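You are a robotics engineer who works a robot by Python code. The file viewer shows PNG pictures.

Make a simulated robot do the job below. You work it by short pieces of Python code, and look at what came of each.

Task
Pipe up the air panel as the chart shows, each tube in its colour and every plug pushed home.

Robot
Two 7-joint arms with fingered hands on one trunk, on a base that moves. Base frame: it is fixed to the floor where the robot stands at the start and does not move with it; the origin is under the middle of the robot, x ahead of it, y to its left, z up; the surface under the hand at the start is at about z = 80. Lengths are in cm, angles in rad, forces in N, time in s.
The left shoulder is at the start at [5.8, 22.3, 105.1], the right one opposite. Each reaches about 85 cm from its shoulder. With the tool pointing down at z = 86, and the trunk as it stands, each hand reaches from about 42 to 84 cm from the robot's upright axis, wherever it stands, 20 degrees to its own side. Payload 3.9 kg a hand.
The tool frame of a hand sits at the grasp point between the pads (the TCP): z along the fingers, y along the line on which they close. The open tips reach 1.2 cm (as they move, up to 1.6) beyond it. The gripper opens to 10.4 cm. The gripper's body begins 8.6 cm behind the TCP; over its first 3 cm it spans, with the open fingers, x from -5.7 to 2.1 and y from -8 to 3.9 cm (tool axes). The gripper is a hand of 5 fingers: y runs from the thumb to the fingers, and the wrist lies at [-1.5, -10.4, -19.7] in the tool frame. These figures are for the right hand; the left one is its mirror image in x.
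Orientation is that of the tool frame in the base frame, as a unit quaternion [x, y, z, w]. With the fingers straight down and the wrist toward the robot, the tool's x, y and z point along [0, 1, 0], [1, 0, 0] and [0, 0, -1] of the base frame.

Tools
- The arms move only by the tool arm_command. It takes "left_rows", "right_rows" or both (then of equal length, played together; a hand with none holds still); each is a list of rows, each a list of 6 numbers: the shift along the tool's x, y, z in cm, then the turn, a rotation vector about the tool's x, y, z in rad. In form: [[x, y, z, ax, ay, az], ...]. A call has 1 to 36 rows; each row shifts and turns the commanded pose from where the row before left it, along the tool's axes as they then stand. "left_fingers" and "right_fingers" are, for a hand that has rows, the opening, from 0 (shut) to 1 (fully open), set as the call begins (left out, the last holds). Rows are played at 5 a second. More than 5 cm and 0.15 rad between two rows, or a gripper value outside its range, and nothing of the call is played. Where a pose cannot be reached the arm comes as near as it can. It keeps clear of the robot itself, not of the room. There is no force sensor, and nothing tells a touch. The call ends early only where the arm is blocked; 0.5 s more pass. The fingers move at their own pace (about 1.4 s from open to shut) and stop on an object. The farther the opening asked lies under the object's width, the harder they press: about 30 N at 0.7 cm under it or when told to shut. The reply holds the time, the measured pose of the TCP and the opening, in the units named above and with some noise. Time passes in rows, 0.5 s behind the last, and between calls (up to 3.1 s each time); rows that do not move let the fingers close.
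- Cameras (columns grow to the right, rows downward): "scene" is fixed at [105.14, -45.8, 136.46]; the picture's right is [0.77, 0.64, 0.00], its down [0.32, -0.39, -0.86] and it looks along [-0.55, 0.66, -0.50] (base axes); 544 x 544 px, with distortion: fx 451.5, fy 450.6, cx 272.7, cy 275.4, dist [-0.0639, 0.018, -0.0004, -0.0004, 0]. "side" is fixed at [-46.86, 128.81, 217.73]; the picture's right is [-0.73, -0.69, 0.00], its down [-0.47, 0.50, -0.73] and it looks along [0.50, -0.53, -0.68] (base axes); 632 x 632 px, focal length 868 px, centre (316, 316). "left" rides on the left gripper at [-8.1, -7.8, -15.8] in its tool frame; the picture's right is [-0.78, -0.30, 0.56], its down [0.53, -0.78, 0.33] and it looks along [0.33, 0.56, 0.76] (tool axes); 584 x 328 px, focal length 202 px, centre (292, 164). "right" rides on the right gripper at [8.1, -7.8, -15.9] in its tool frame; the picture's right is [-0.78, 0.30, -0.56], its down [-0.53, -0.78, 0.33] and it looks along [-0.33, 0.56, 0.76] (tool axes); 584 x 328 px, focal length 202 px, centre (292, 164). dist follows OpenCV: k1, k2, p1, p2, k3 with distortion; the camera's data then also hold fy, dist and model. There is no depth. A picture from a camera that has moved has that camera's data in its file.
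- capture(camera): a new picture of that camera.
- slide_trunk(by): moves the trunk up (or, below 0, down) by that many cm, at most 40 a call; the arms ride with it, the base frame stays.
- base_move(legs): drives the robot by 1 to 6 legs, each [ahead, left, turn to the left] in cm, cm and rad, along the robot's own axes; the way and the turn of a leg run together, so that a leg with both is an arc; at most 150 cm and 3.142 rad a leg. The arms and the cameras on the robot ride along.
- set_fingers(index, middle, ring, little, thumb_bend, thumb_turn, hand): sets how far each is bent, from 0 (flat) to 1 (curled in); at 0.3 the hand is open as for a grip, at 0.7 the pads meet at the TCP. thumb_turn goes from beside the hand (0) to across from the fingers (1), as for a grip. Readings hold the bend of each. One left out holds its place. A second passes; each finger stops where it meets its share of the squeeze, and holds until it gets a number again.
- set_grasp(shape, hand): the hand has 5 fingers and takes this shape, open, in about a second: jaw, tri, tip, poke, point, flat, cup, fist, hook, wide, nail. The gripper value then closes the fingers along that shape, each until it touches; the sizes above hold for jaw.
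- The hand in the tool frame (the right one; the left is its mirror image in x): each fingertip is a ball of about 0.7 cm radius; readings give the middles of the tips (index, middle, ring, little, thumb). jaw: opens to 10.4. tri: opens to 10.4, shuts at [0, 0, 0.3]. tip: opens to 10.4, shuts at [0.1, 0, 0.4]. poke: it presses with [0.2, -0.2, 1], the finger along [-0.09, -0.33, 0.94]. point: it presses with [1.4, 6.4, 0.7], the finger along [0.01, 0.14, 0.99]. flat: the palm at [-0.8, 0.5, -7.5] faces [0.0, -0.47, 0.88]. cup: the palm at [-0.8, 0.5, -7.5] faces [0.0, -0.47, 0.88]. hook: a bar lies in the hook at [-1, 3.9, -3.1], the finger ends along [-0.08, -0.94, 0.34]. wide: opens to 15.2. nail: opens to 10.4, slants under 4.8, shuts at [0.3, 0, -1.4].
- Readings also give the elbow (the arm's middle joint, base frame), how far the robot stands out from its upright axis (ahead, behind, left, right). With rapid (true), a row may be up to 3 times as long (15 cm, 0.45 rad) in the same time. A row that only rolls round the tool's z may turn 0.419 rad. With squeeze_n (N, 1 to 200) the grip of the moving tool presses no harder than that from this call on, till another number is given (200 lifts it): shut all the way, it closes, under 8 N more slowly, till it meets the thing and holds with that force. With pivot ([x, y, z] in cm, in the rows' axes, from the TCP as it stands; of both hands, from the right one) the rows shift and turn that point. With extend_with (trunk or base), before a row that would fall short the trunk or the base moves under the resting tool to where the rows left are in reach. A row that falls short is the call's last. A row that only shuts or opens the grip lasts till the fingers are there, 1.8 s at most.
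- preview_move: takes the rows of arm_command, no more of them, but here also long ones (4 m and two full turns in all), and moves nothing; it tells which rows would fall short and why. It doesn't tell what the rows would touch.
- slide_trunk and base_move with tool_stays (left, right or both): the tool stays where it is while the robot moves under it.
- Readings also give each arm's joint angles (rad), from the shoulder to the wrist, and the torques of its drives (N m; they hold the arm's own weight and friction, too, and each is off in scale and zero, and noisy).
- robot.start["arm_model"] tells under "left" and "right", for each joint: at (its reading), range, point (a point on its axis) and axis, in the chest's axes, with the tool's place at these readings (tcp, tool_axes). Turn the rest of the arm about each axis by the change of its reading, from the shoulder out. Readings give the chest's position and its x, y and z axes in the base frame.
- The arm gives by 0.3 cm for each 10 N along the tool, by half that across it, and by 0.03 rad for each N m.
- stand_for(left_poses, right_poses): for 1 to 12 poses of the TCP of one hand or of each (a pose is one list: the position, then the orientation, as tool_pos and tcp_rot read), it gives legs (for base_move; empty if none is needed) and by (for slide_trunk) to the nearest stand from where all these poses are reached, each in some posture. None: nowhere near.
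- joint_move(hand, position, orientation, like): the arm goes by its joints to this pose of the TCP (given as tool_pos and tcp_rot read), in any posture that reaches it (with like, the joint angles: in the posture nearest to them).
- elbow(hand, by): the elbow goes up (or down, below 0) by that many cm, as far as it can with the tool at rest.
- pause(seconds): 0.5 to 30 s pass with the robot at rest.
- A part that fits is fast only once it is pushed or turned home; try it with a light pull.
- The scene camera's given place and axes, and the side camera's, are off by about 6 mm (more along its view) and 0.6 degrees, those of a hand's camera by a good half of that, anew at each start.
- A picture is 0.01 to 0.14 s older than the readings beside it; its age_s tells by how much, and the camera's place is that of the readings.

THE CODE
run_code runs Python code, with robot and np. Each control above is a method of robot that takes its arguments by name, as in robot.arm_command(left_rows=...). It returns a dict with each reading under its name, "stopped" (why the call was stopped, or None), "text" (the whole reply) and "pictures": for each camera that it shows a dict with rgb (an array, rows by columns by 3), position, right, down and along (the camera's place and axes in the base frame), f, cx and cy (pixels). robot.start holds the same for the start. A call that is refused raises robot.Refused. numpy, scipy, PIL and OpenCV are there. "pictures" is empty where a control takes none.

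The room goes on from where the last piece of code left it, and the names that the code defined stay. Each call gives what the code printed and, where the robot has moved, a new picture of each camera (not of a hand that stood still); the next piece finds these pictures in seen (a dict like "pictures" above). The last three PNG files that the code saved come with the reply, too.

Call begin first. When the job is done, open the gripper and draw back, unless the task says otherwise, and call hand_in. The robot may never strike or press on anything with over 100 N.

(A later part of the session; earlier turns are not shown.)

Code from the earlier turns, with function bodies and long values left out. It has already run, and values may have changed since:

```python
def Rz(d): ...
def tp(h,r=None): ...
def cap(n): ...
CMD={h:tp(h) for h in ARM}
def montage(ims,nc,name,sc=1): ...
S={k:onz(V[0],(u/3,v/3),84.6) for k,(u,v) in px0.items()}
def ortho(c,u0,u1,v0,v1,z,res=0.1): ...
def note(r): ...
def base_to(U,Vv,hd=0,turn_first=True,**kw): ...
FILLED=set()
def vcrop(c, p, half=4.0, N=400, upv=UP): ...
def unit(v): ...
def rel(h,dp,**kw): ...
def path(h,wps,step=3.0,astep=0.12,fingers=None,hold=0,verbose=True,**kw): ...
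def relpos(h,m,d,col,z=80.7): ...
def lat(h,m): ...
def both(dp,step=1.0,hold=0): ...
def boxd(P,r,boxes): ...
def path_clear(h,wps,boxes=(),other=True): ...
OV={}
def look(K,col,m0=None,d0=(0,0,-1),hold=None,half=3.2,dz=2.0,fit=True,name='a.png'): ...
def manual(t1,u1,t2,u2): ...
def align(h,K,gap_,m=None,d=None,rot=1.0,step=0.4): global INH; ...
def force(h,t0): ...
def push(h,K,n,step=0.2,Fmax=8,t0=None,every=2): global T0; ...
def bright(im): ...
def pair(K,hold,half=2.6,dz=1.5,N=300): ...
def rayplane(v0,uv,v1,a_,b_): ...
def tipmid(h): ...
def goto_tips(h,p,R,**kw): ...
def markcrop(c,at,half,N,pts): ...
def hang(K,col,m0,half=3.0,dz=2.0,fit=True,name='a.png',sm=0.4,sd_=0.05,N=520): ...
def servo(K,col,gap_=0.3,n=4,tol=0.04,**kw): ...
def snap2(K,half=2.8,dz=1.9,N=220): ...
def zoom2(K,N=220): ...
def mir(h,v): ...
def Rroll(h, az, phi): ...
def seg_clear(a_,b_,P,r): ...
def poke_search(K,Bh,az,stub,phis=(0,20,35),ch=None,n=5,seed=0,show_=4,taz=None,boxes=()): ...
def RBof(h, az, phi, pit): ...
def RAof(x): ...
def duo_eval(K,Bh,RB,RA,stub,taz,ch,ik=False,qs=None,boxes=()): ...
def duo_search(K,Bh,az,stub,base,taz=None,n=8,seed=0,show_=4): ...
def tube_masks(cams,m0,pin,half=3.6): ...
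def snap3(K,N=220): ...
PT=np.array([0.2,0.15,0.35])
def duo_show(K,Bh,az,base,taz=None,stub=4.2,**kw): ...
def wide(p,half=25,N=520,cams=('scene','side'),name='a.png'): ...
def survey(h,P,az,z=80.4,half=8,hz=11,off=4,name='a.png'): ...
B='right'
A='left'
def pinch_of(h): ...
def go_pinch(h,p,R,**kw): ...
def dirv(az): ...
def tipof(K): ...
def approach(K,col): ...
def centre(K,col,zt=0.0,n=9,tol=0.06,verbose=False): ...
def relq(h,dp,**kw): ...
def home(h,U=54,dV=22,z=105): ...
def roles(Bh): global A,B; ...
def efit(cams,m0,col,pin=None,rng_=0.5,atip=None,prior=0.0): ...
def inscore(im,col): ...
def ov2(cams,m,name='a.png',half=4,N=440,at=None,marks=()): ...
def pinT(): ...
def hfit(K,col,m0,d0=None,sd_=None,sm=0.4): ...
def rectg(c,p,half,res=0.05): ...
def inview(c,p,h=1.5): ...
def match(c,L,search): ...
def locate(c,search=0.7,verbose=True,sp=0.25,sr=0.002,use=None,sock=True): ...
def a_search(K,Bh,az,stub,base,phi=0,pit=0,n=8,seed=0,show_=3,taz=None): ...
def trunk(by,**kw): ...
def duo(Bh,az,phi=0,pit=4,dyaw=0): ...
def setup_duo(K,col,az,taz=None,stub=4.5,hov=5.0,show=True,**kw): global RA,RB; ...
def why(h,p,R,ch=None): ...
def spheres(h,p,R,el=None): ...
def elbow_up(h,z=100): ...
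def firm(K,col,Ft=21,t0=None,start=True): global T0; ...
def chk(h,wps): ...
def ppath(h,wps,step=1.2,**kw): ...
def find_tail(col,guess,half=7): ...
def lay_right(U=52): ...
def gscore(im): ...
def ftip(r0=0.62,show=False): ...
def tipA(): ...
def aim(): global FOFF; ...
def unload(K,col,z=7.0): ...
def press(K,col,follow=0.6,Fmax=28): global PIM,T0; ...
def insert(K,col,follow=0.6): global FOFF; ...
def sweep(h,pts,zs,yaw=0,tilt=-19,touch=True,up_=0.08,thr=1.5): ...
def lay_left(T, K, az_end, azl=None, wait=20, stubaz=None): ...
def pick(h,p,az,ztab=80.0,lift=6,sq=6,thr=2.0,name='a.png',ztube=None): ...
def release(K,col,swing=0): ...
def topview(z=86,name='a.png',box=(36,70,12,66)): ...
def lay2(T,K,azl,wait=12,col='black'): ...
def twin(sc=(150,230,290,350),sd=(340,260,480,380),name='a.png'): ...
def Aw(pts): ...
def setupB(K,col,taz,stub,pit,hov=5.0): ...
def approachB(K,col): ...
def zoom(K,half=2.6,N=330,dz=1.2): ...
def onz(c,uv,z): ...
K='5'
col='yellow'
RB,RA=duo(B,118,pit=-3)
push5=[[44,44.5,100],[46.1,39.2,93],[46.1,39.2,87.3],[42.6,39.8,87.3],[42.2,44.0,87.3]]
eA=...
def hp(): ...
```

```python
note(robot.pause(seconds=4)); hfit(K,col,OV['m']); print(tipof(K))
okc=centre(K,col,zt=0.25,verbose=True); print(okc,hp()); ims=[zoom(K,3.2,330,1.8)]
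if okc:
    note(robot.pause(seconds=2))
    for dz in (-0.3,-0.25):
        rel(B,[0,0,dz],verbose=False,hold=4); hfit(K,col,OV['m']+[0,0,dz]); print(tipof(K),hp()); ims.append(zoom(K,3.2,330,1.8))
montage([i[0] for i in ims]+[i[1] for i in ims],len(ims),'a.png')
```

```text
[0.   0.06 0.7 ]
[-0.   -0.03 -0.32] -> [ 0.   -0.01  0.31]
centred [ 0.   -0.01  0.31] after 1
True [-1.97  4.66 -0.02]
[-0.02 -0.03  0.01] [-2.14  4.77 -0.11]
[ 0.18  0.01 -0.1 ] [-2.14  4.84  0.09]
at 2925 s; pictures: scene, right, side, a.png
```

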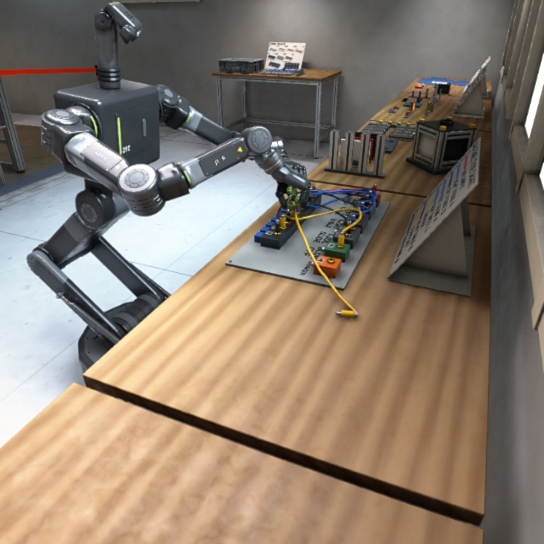

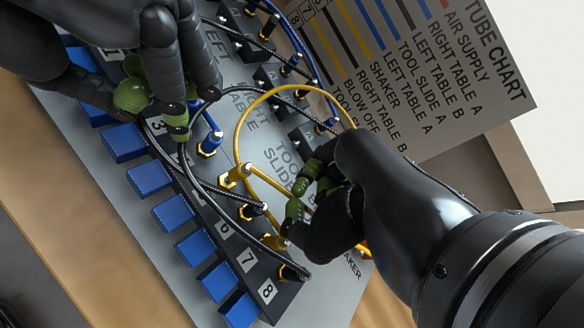

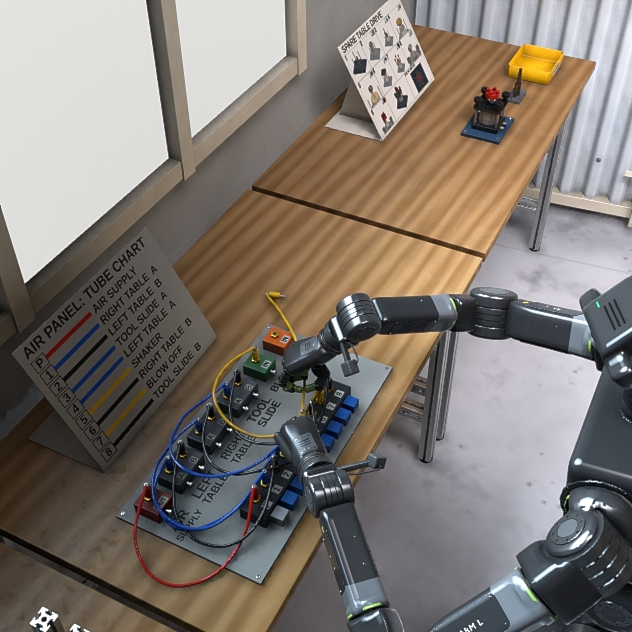

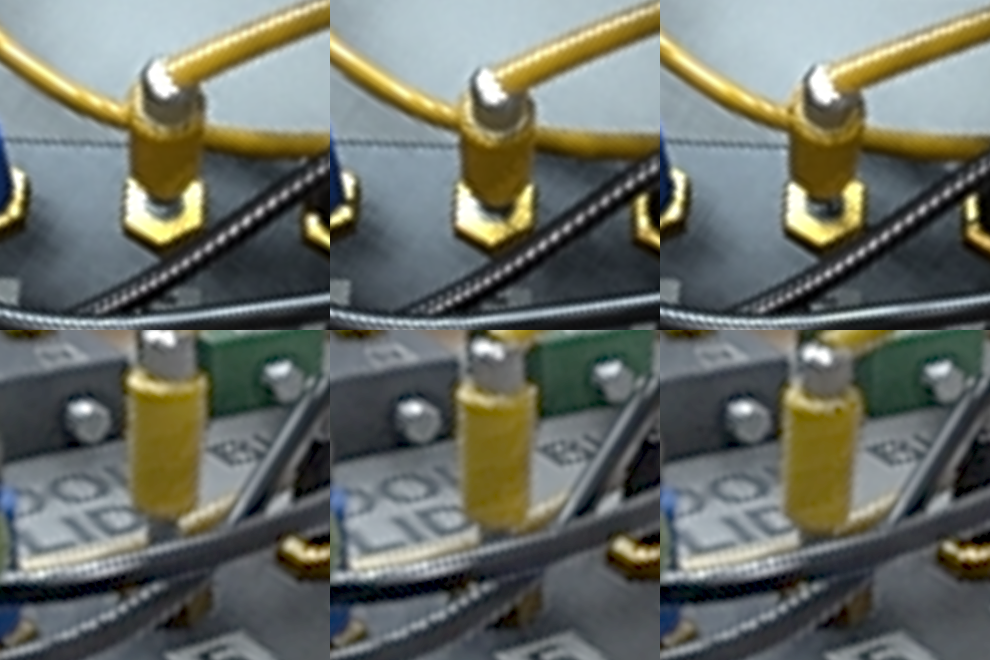

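```python
ims=[]
for i in range(4):
    t=tipof(K); e=np.r_[-0.6*t[:2],0] if np.hypot(*t[:2])>0.08 else np.array([0,0,-0.2])
    if np.hypot(*t[:2])<=0.08 and t[2]<-0.2: break
    rel(B,e,verbose=False,hold=4); hfit(K,col,OV['m']+e); print(e,tipof(K),hp()); ims.append(zoom(K,3.2,330,1.8))
montage([i[0] for i in ims]+[i[1] for i in ims],len(ims),'a.png')
```

```text
[-0.11 -0.    0.  ] [ 0.07 -0.02 -0.08] [-1.9   4.94  0.08]
[ 0.   0.  -0.2] [ 0.05  0.   -0.08] [-2.03  4.69  0.24]
[ 0.   0.  -0.2] [ 0.07  0.02 -0.2 ] [-1.93  4.71  0.28]
at 2928 s; pictures: scene, right, side, a.png
```

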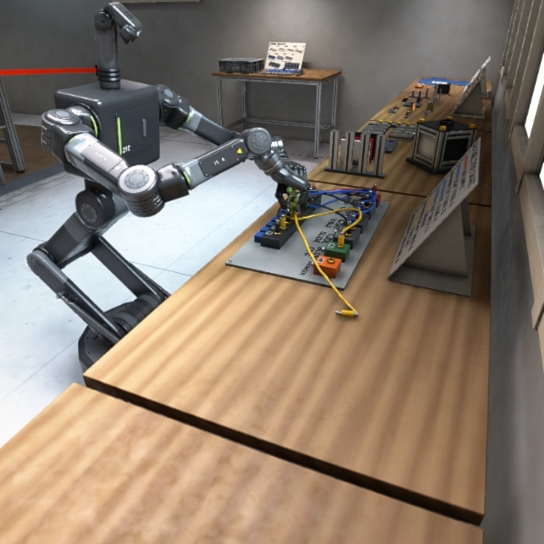

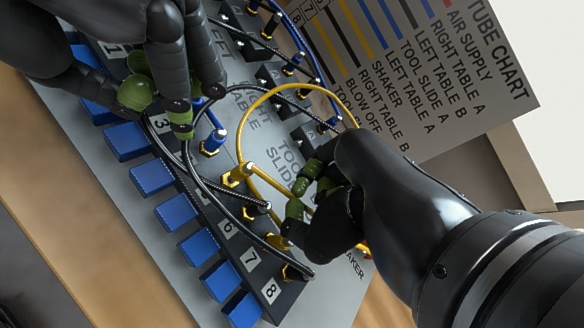

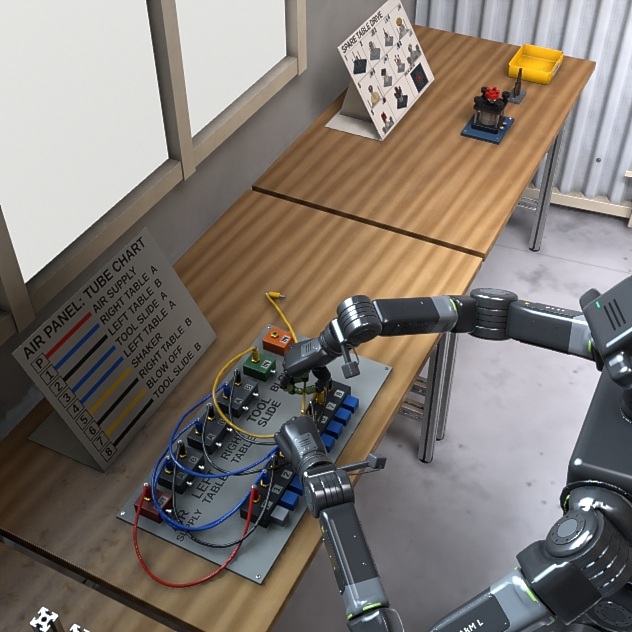

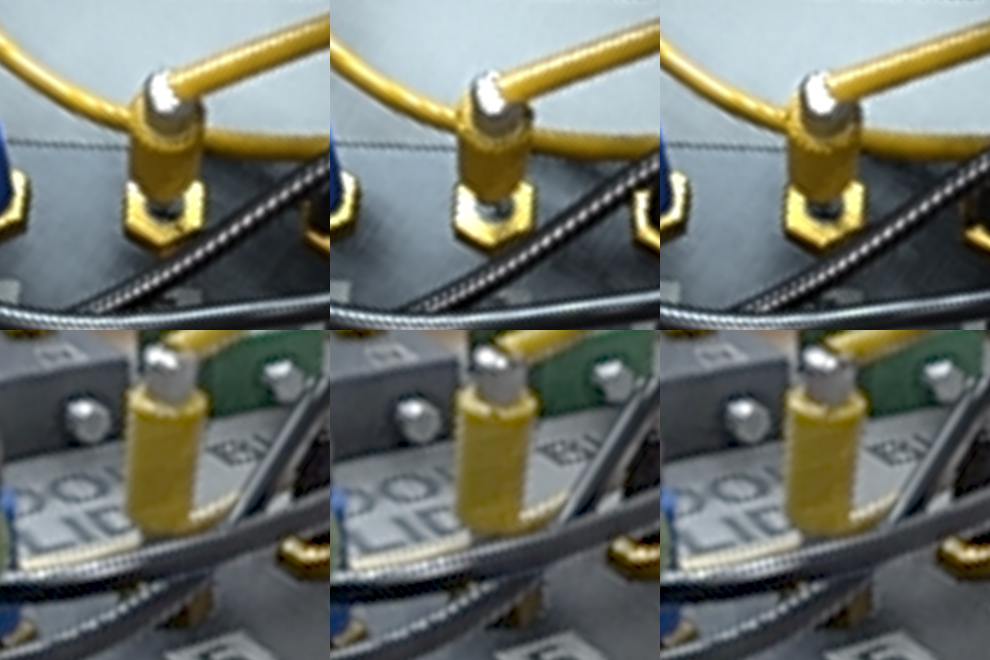

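```python
ims=[]
rel(B,[0,0,0.75],verbose=False,hold=4); note(robot.pause(seconds=4)); hfit(K,col,OV['m']+[0,0,0.4]); print(tipof(K),hp()); ims.append(zoom(K,3.2,330,1.8))
aimxy=np.array([-0.08,0])
for i in range(8):
    t=tipof(K); d=t[:2]-aimxy
    if np.hypot(*d)<0.07 and abs(t[2]-0.12)<0.1: break
    e=np.r_[-0.55*d,0.6*(0.12-t[2])]; rel(B,e,verbose=False,hold=6); hfit(K,col,OV['m']+e); print(e,tipof(K),hp())
note(robot.pause(seconds=2)); hfit(K,col,OV['m']); print(tipof(K)); ims.append(zoom(K,3.2,330,1.8))
for dz in (-0.22,-0.22):
    rel(B,[0,0,dz],verbose=False,hold=4); hfit(K,col,OV['m']+[0,0,dz]); print(tipof(K),hp()); ims.append(zoom(K,3.2,330,1.8))
montage([i[0] for i in ims]+[i[1] for i in ims],len(ims),'a.png')
```

```text
[-0.19 -0.04  0.1 ] [-2.17  4.69 -0.15]
[0.06 0.02 0.01] [-0.05 -0.06  0.01] [-2.05  4.71 -0.07]
[-0.02  0.03  0.07] [-0.15  0.11  0.28] [-1.96  4.79 -0.  ]
[ 0.04 -0.06 -0.09] [-0.05 -0.07  0.04] [-2.07  4.66 -0.19]
[-0.02  0.04  0.05] [-0.05 -0.03  0.21] [-2.02  4.69 -0.04]
[-0.03 -0.03  0.23]
[-0.05 -0.01 -0.09] [-2.18  4.65 -0.12]
[ 0.21  0.07 -0.27] [-1.65  4.66 -0.15]
at 2946 s; pictures: scene, right, side, a.png
```

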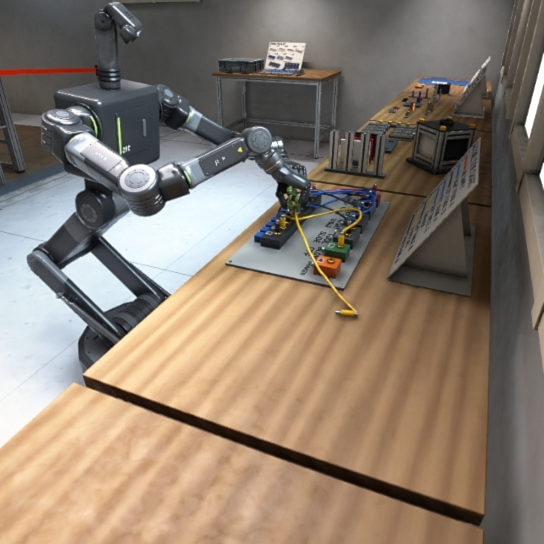

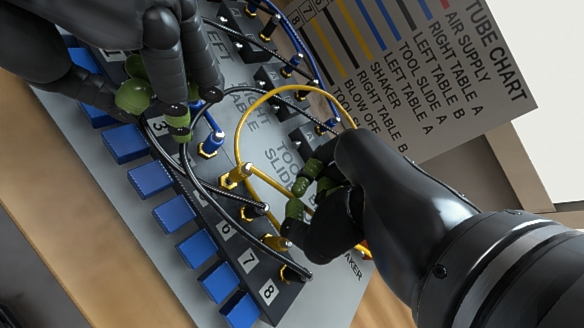

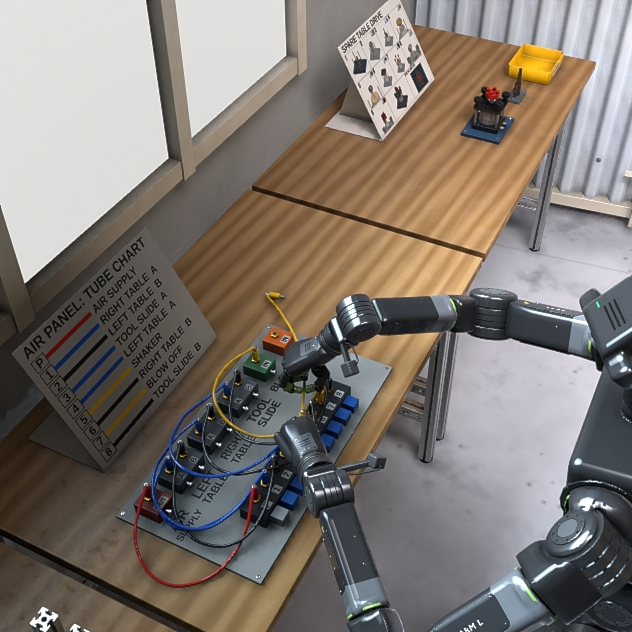

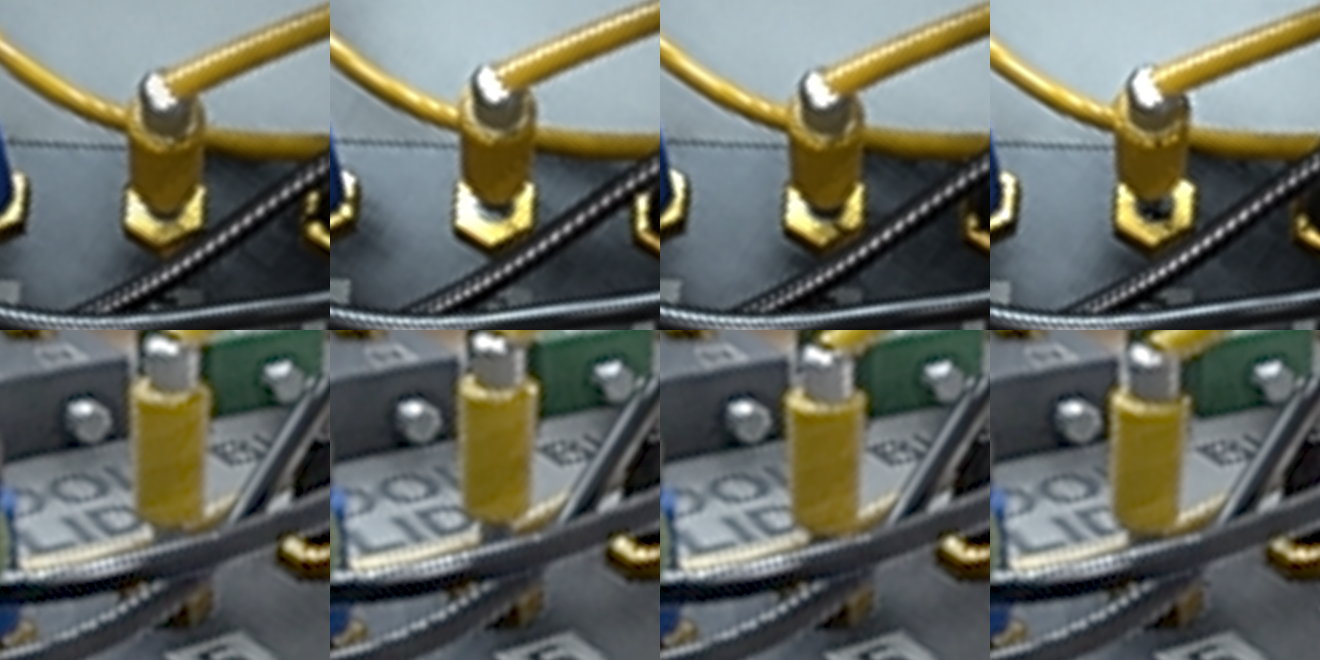

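```python
rel(B,[0.1,0,0.6],verbose=False,hold=3)
path(A,Aw([np.array(q)-eA for q in [[42.9,44.6,88.6],[42.9,44.8,90.6]]]),step=0.3,verbose=False)
path(A,Aw([np.array(q)-eA for q in [[43.8,43,92.6],S[K]+[0,0,7.3]]]),step=0.8,verbose=False); elbow_up(A,101); note(robot.pause(seconds=3))
hfit(K,col,S[K]+[0,0,2.9],sm=0.6); print(tipof(K),hp(),tipA()-S[K],OV['score'],[c['n'] for c in OV['cams']]); ov2(OV['cams'],OV['m'],N=360,marks=[S[K]])
```

```text
elbow [ 13.49  78.5  100.84] [ 0.18  0.03 -0.02]
[ 0.06 -0.08  0.16] [-2.14  4.75 -0.45] [0.24 0.02 7.3 ] 0.584694373551755 [7, 11]
at 2956 s; pictures: scene, right, left, side, a.png
```

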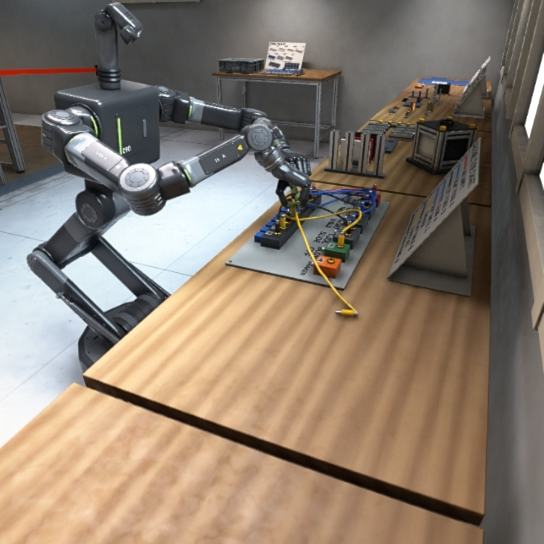

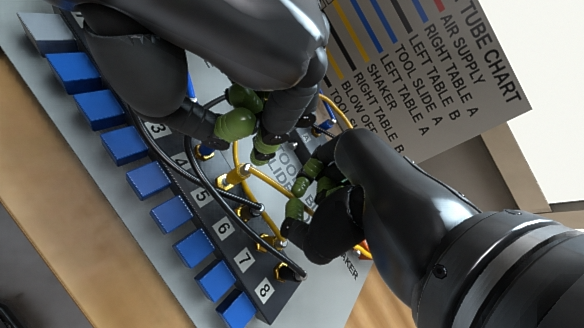

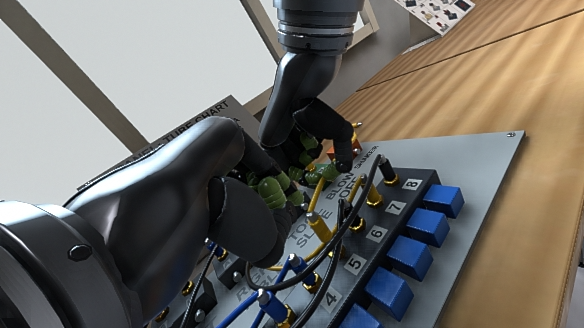

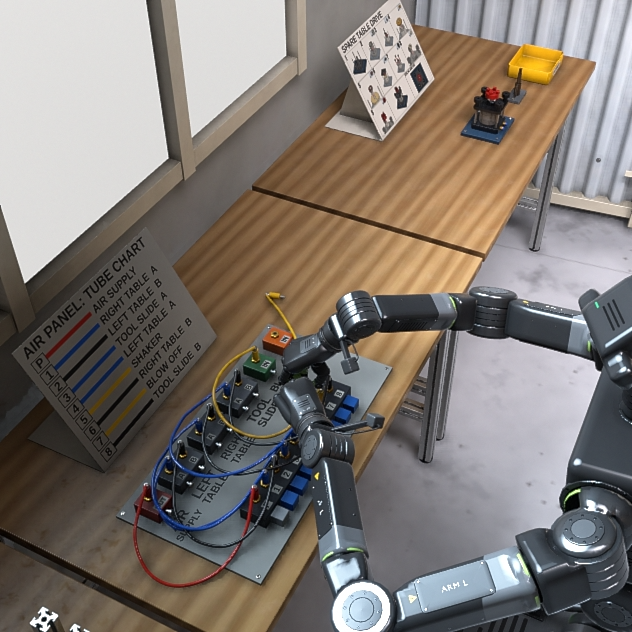

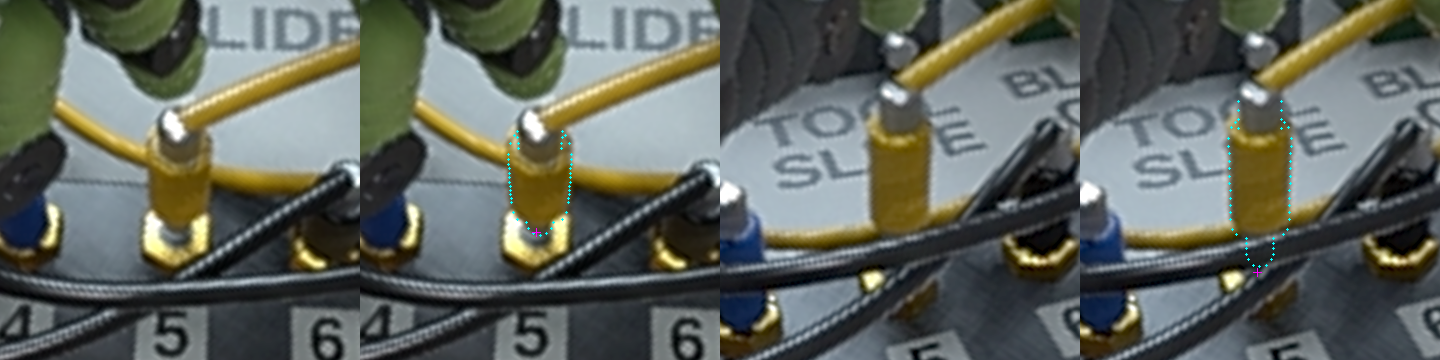

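```python
okc=centre(K,col,zt=0.0,verbose=True); note(robot.pause(seconds=2)); hfit(K,col,OV['m']); print(okc,tipof(K),hp()); 
montage(zoom(K,3.2,500,1.8),2,'a.png')
```

```text
[-0.03  0.04 -0.11] -> [ 0.09 -0.02 -0.01]
[-0.05  0.01  0.01] -> [-0.02 -0.01 -0.06]
centred [-0.02 -0.01 -0.06] after 2
True [-0.02 -0.01 -0.02] [-2.08  4.68 -0.22]
at 2961 s; pictures: scene, side, a.png
```

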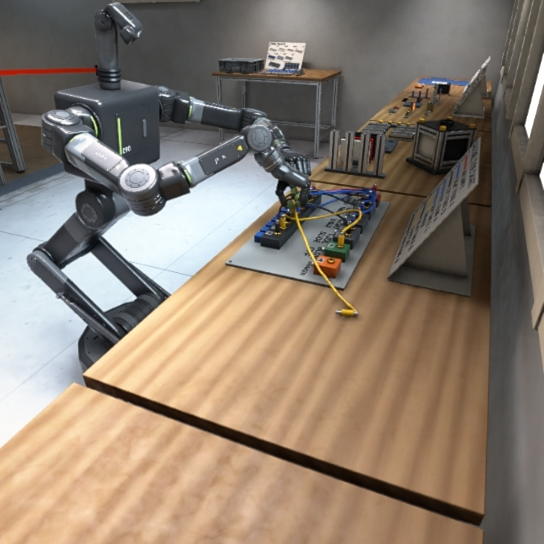

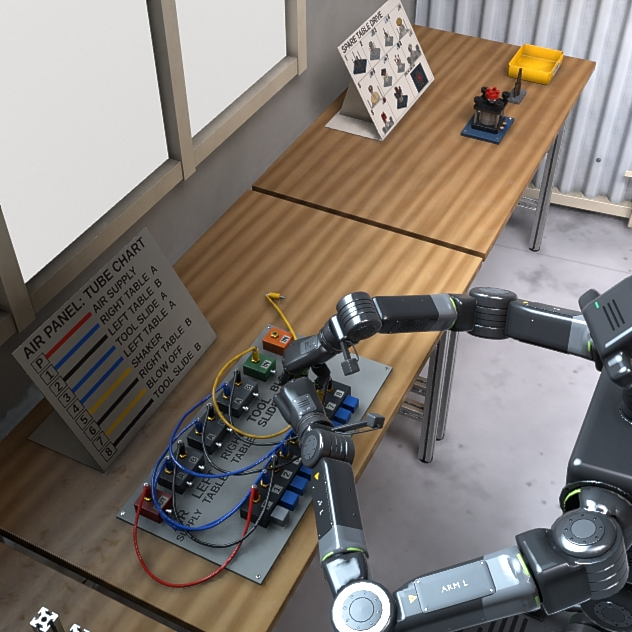

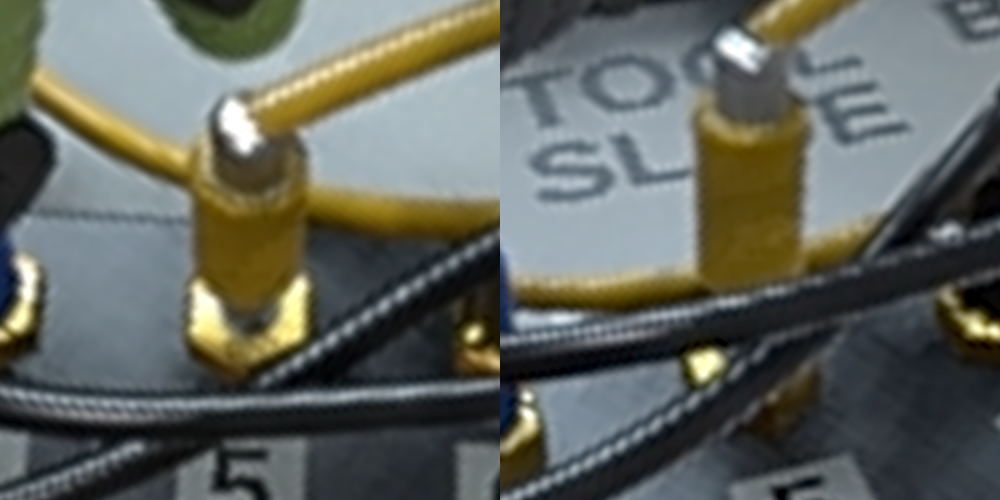

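```python
FOFF=np.zeros(3); ok=press(K,col,follow=0); print(ok)
```

```text
finger offset [-0.15  0.1   0.  ] score 2.6
finger offset [-0.15  0.   -0.  ] score 2.4
start tip [-0.1   0.01  0.02] A [ 0.02 -0.02  5.71]
F,tip z,A z: [(0.2, -0.32, 5.48), (0.9, -0.36, 5.4), (2.2, -0.26, 5.19), (4.2, -0.36, 5.02), (5.1, -0.42, 4.6), (7.8, -0.4, 4.49), (8.1, -0.5, 4.37), (11.1, -0.92, 4.38), (15.4, -0.6, 4.35), (17.2, -0.38, 4.23), (15.3, -0.78, 3.69), (17.3, -0.94, 3.73), (19.2, -1.4, 3.65), (21.8, -1.68, 3.79)]
home True free tip [-0.07 -0.1  -1.42]
True
at 2975 s; pictures: scene, left, side, a.png
```

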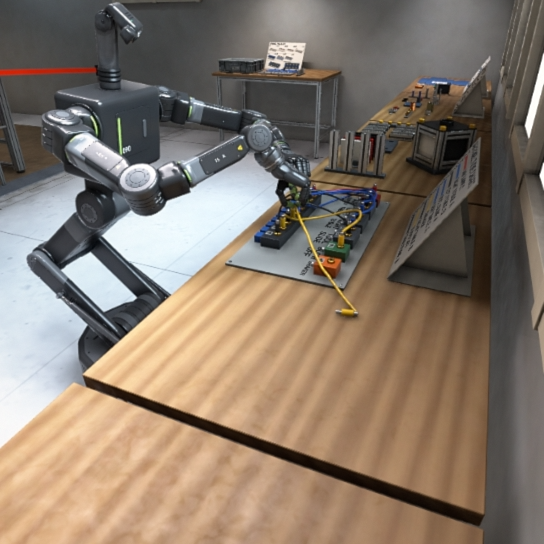

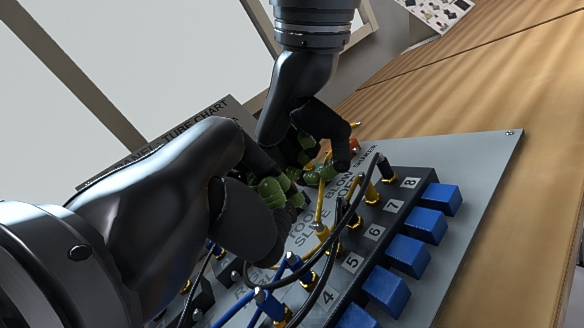

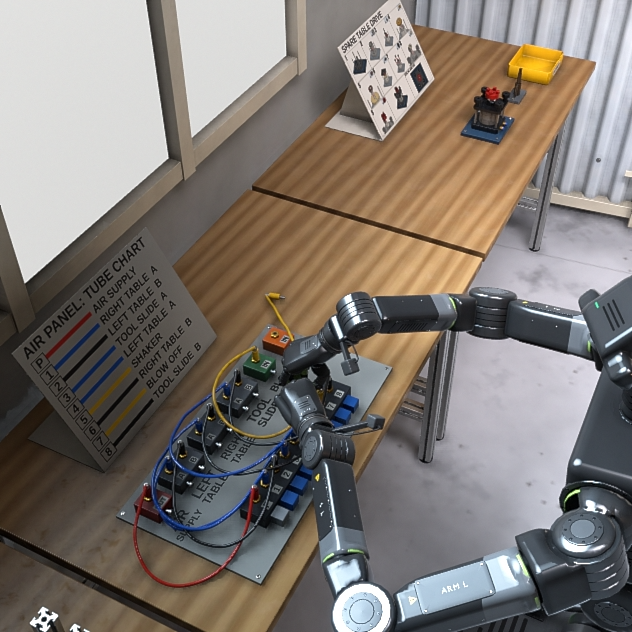

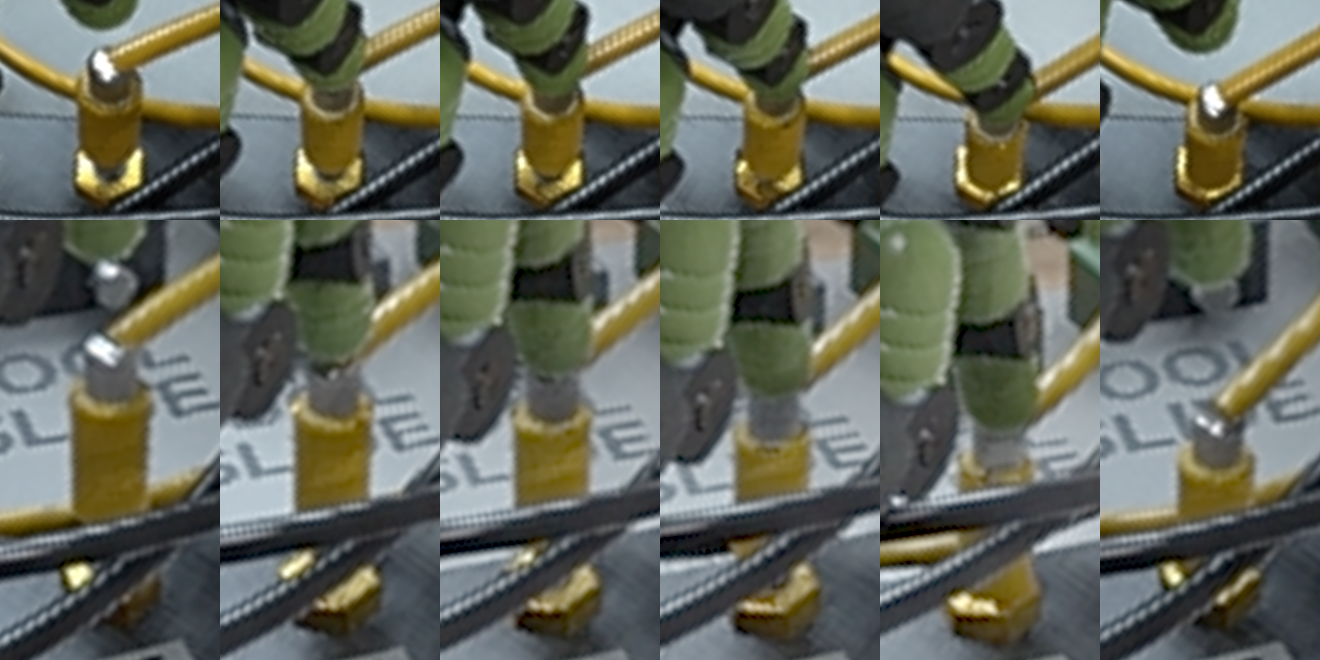

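```python
FILLED.add(K); away=unit(np.r_[(S[K]-pinch_of(B))[:2],0]); i0=snap3(K)
rel(A,away*3+[0,0,4],step=1.5,verbose=False); rel(B,[0,0,2.2],step=0.6,verbose=False); hfit(K,col,S[K]+[0,0,1.3],sm=0.3); print('tug',tipof(K)); i1=snap3(K); montage([i0,i1],2,'b.png')
rel(A,away*6+[0,0,4],step=2,verbose=False); rel(B,[0,0,-0.8],verbose=False)
p,R=CMD[B]; wps=[(S[K]+Rz(-20*t)@(p-S[K]),Rz(-20*t)@R) for t in (0.33,0.66,1)]
if path_clear(B,wps[-1:]): path(B,wps,step=0.3,astep=0.03,verbose=False); note(robot.pause(seconds=2))
twin((250,200,400,330),(230,260,400,406))
```

```text
tug [-0.22 -0.17 -1.13]
  to [46.01 33.74 90.13] joint margin/world/other/boxes [0.73 2.68 3.87 9.  ] q [ 1.74  0.33 -1.62  1.42  1.05 -1.23  1.05]
at 2985 s; pictures: scene, right, left, side, b.png, a.png
```

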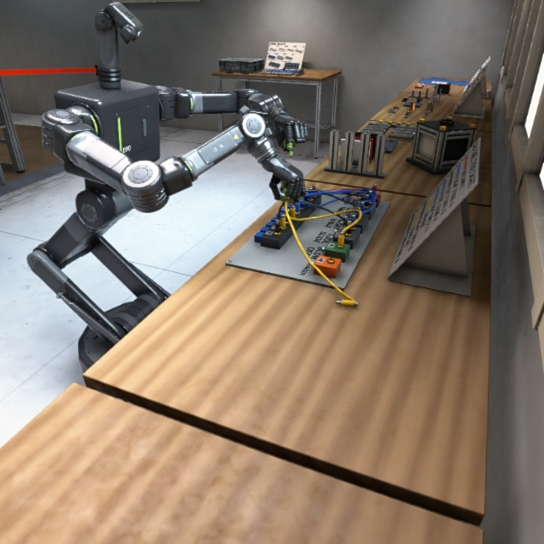

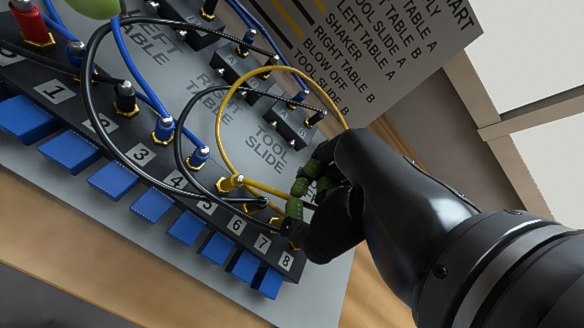

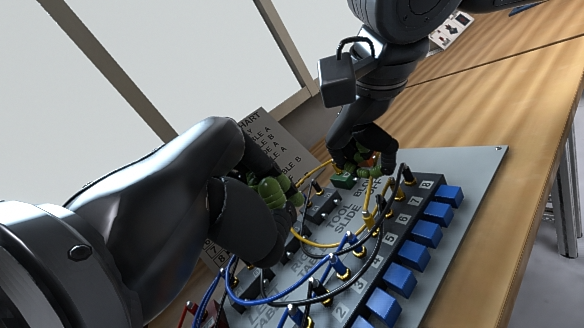

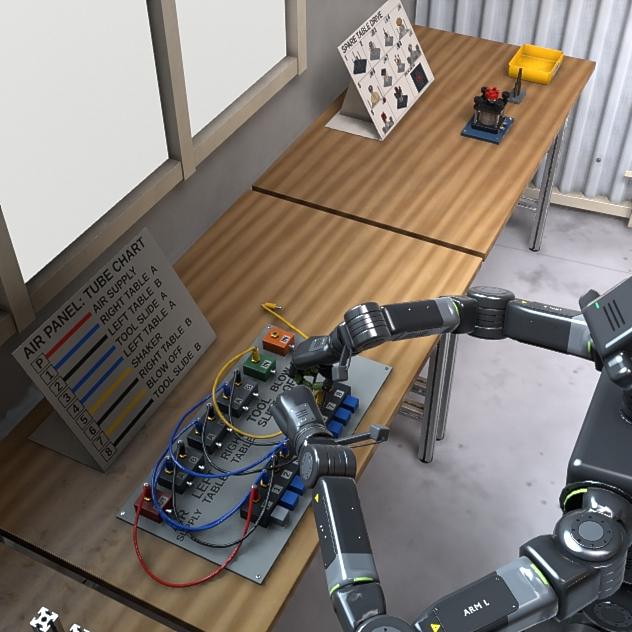

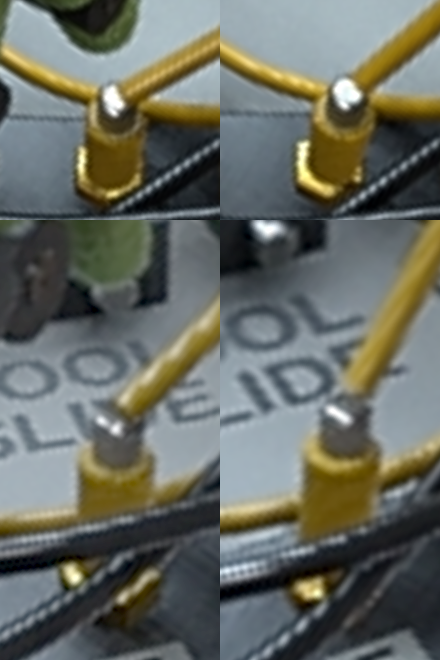

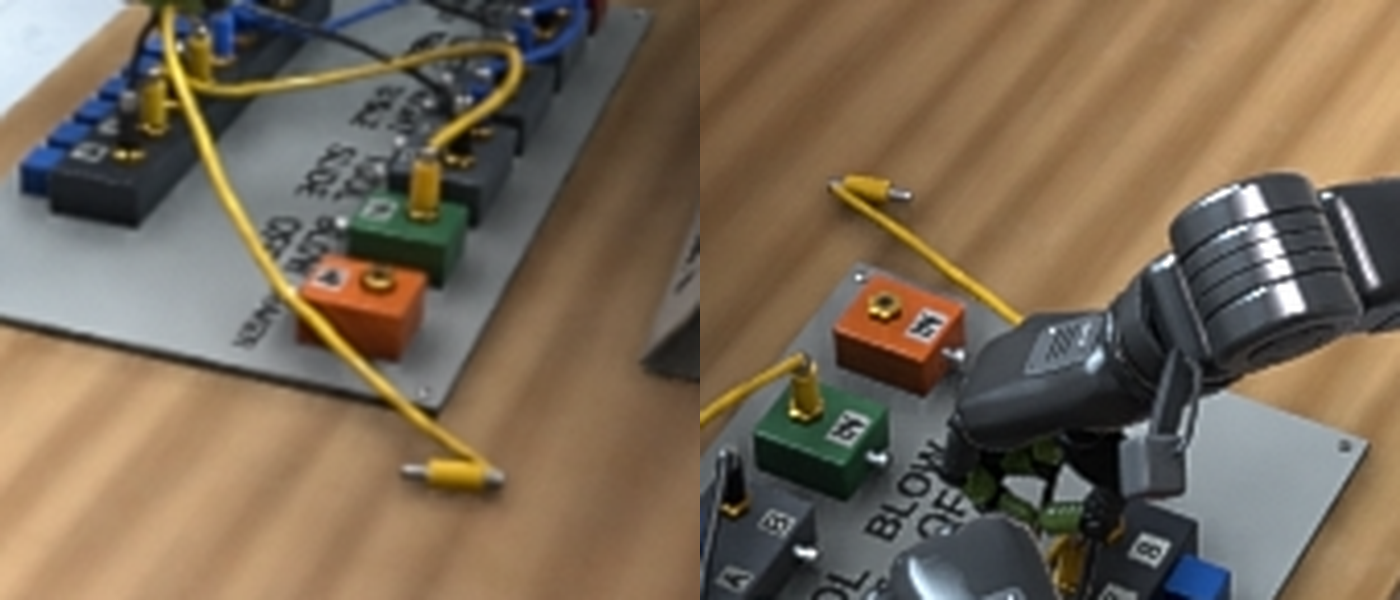

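```python
p,R=CMD[B]; wps=[(S[K]+Rz(20*t)@(p-S[K]),Rz(20*t)@R) for t in (0.33,0.66,1)]; path(B,wps,step=0.3,astep=0.03,verbose=False); rel(B,[0,0,-0.6],verbose=False)
note(robot.arm_command(**{B+'_rows':[[0.]*6]*4,B+'_fingers':0.2})); rel(B,[0,0,5],step=1.0,verbose=False); rel(B,-away*3+[0,0,6],step=2,verbose=False)
home('left',U=54,dV=28); home('right',U=54); roles('left'); base_to(-2,20)
c=locate(cap('right')); c2=locate(cap('left')); montage([bright(ortho(k,48,78,-6,24,80.6,res=0.043)) for k in (c,c2)],2,'a.png')
```

```text
base [-1.82 19.86] 0.3
right locate n 8 rms 0.06 true-read at tcp [-0.03 -0.04 -0.04]
left locate n 22 rms 0.07 true-read at tcp [-0.04 -0.01  0.01]
at 3006 s; pictures: scene, right, left, side, a.png
```

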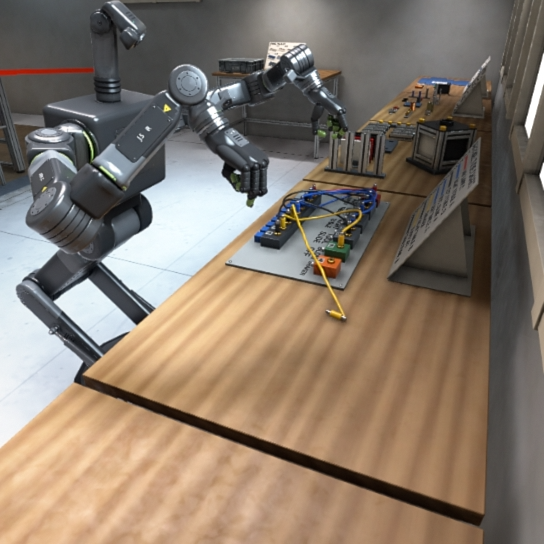

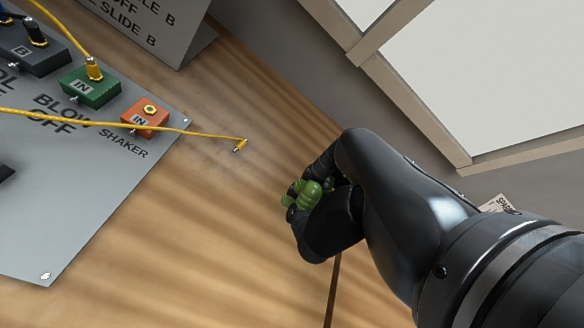

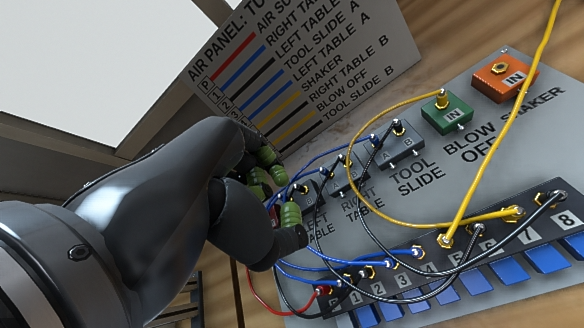

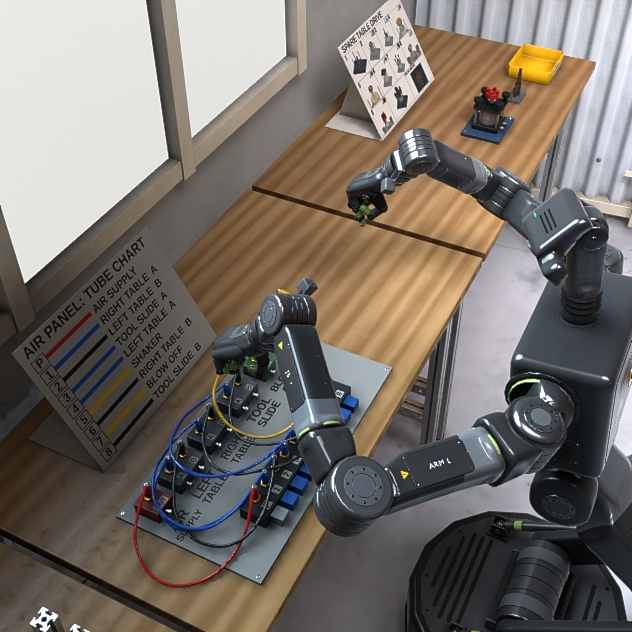

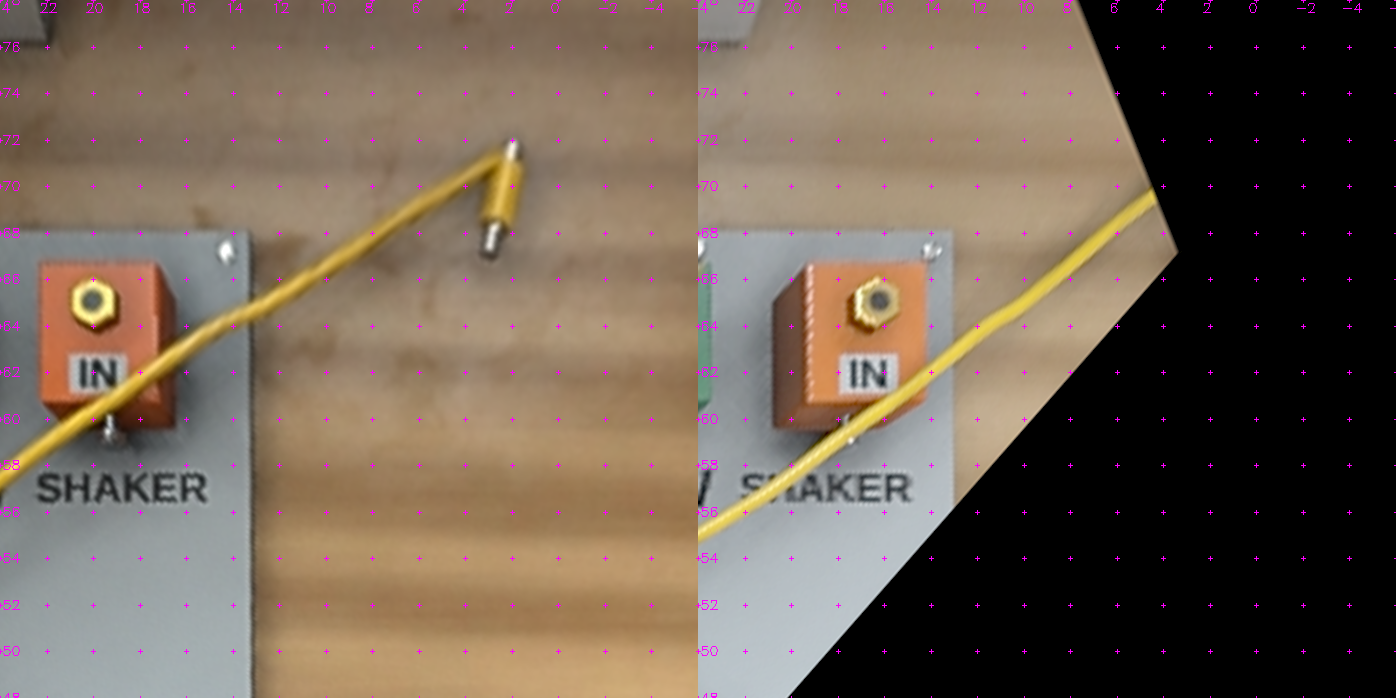

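```python
cR,cL=c,c2
base_to(0,-8); 
wps=[([62,10,98],RBof(B,-70,0,0)),([66.5,8.5,92],RBof(B,-58,0,0))]
if chk(B,wps):
    ppath(B,wps); cS=locate(cap(B)); cR2=locate(cap(A))
    montage([bright(ortho(k,62,76,-2,14,81.2,res=0.03)) for k in (cS,cR,cR2)],3,'a.png'); print(cS['position'],cR['position'],cR2['position'],cL['position'])
print(chk(B,[([69,5.8,85],RBof(B,-57,0,0)),([69,5.8,81.3],RBof(B,-57,0,0))]))
```

```text
base [ 0.08 -7.99] -0.2
  to [62.13 10.37 97.2 ] joint margin/world/other/boxes [ 0.61 14.13 19.71  9.  ] q [ 1.96  0.59 -1.72  1.52  1.17 -1.39  1.32]
  to [66.55  8.89 91.2 ] joint margin/world/other/boxes [ 0.61  9.03 21.6   9.  ] q [ 1.83  0.41 -1.75  1.25  1.09 -1.4   1.47]
left locate n 5 rms 0.06 true-read at tcp [0.   0.09 0.09]
right locate n 0 rms 0 true-read at tcp [0. 0. 0.]
[ 64.23  -1.58 106.22] [ 43.77   6.43 121.03] [ 45.64 -21.71 121.  ] [ 44.32  40.47 120.  ]
  to [69.05  6.19 84.2 ] joint margin/world/other/boxes [ 0.63  4.85 23.12  9.  ] q [ 1.68  0.27 -1.71  1.04  0.98 -1.33  1.47]
  to [69.05  6.19 80.5 ] joint margin/world/other/boxes [ 0.66  1.15 23.66  9.  ] q [ 1.61  0.26 -1.72  1.01  0.94 -1.28  1.5 ]
True
at 3013 s; pictures: scene, right, left, side, a.png
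```

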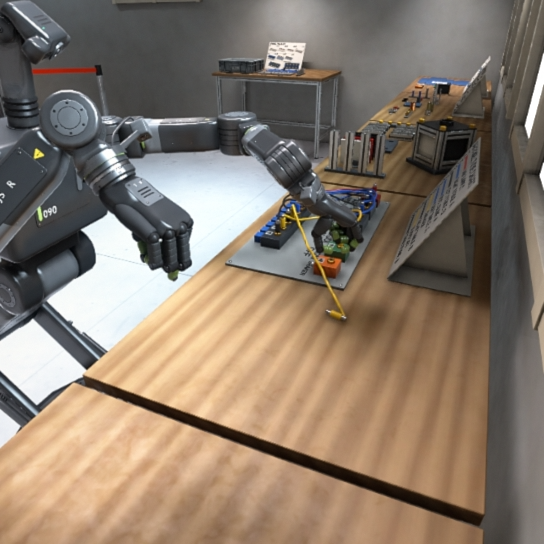

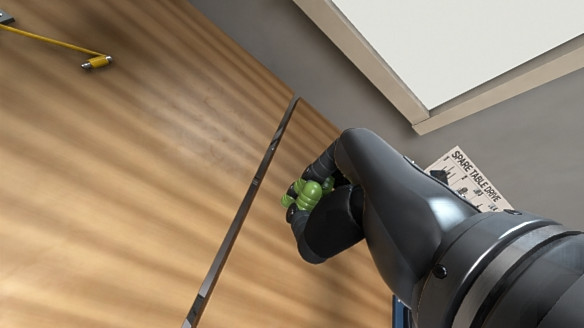

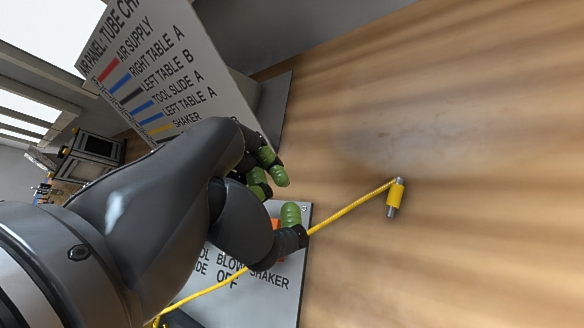

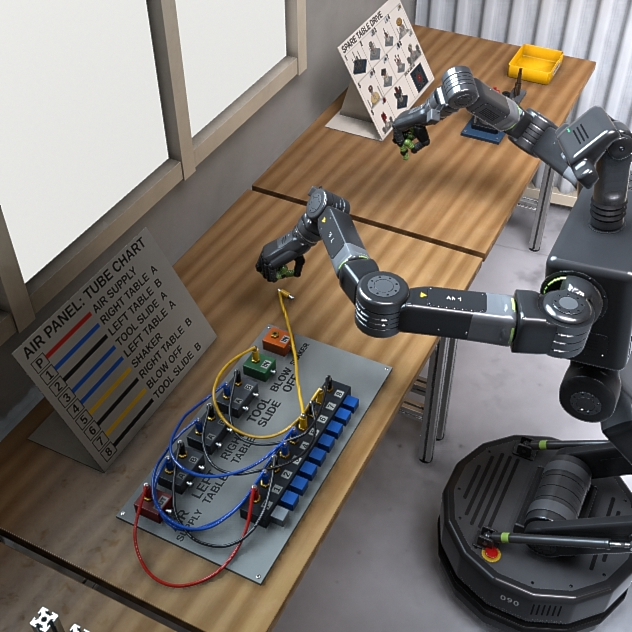

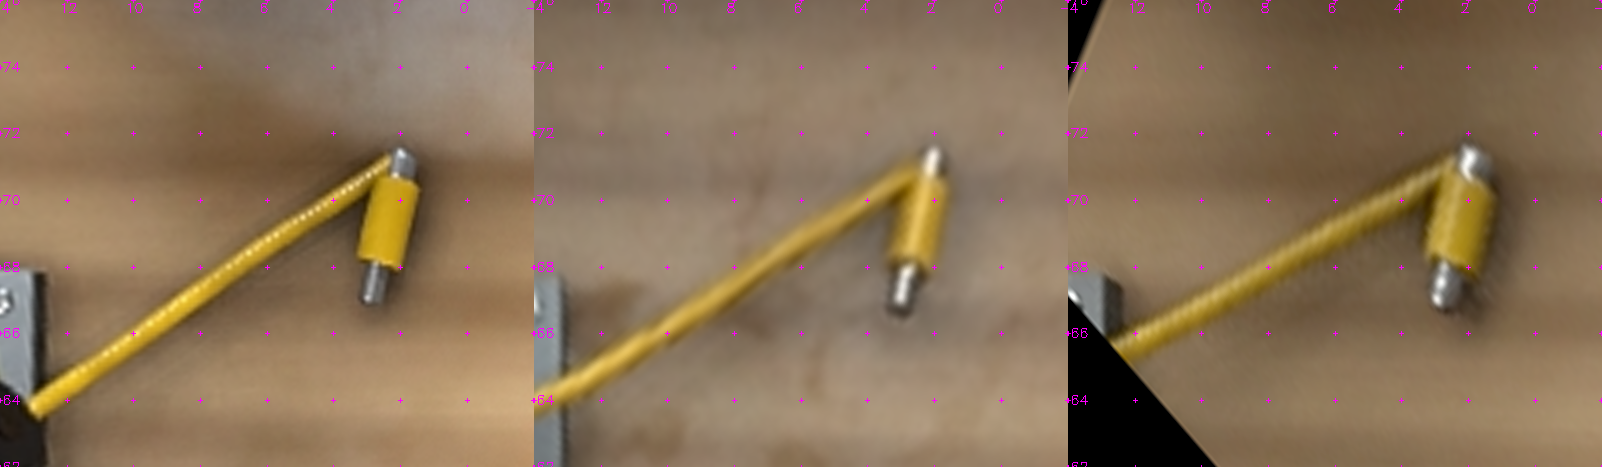

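```python
ok=pick('left',[68.85,5.75],-57,ztube=80.9,name='b.png'); print(ok,pinch_of(B))
```

```text
touch False [-0.04  0.26  0.17]
True [68.68  5.61 86.75]
at 3022 s; pictures: scene, left, side, b.png
```

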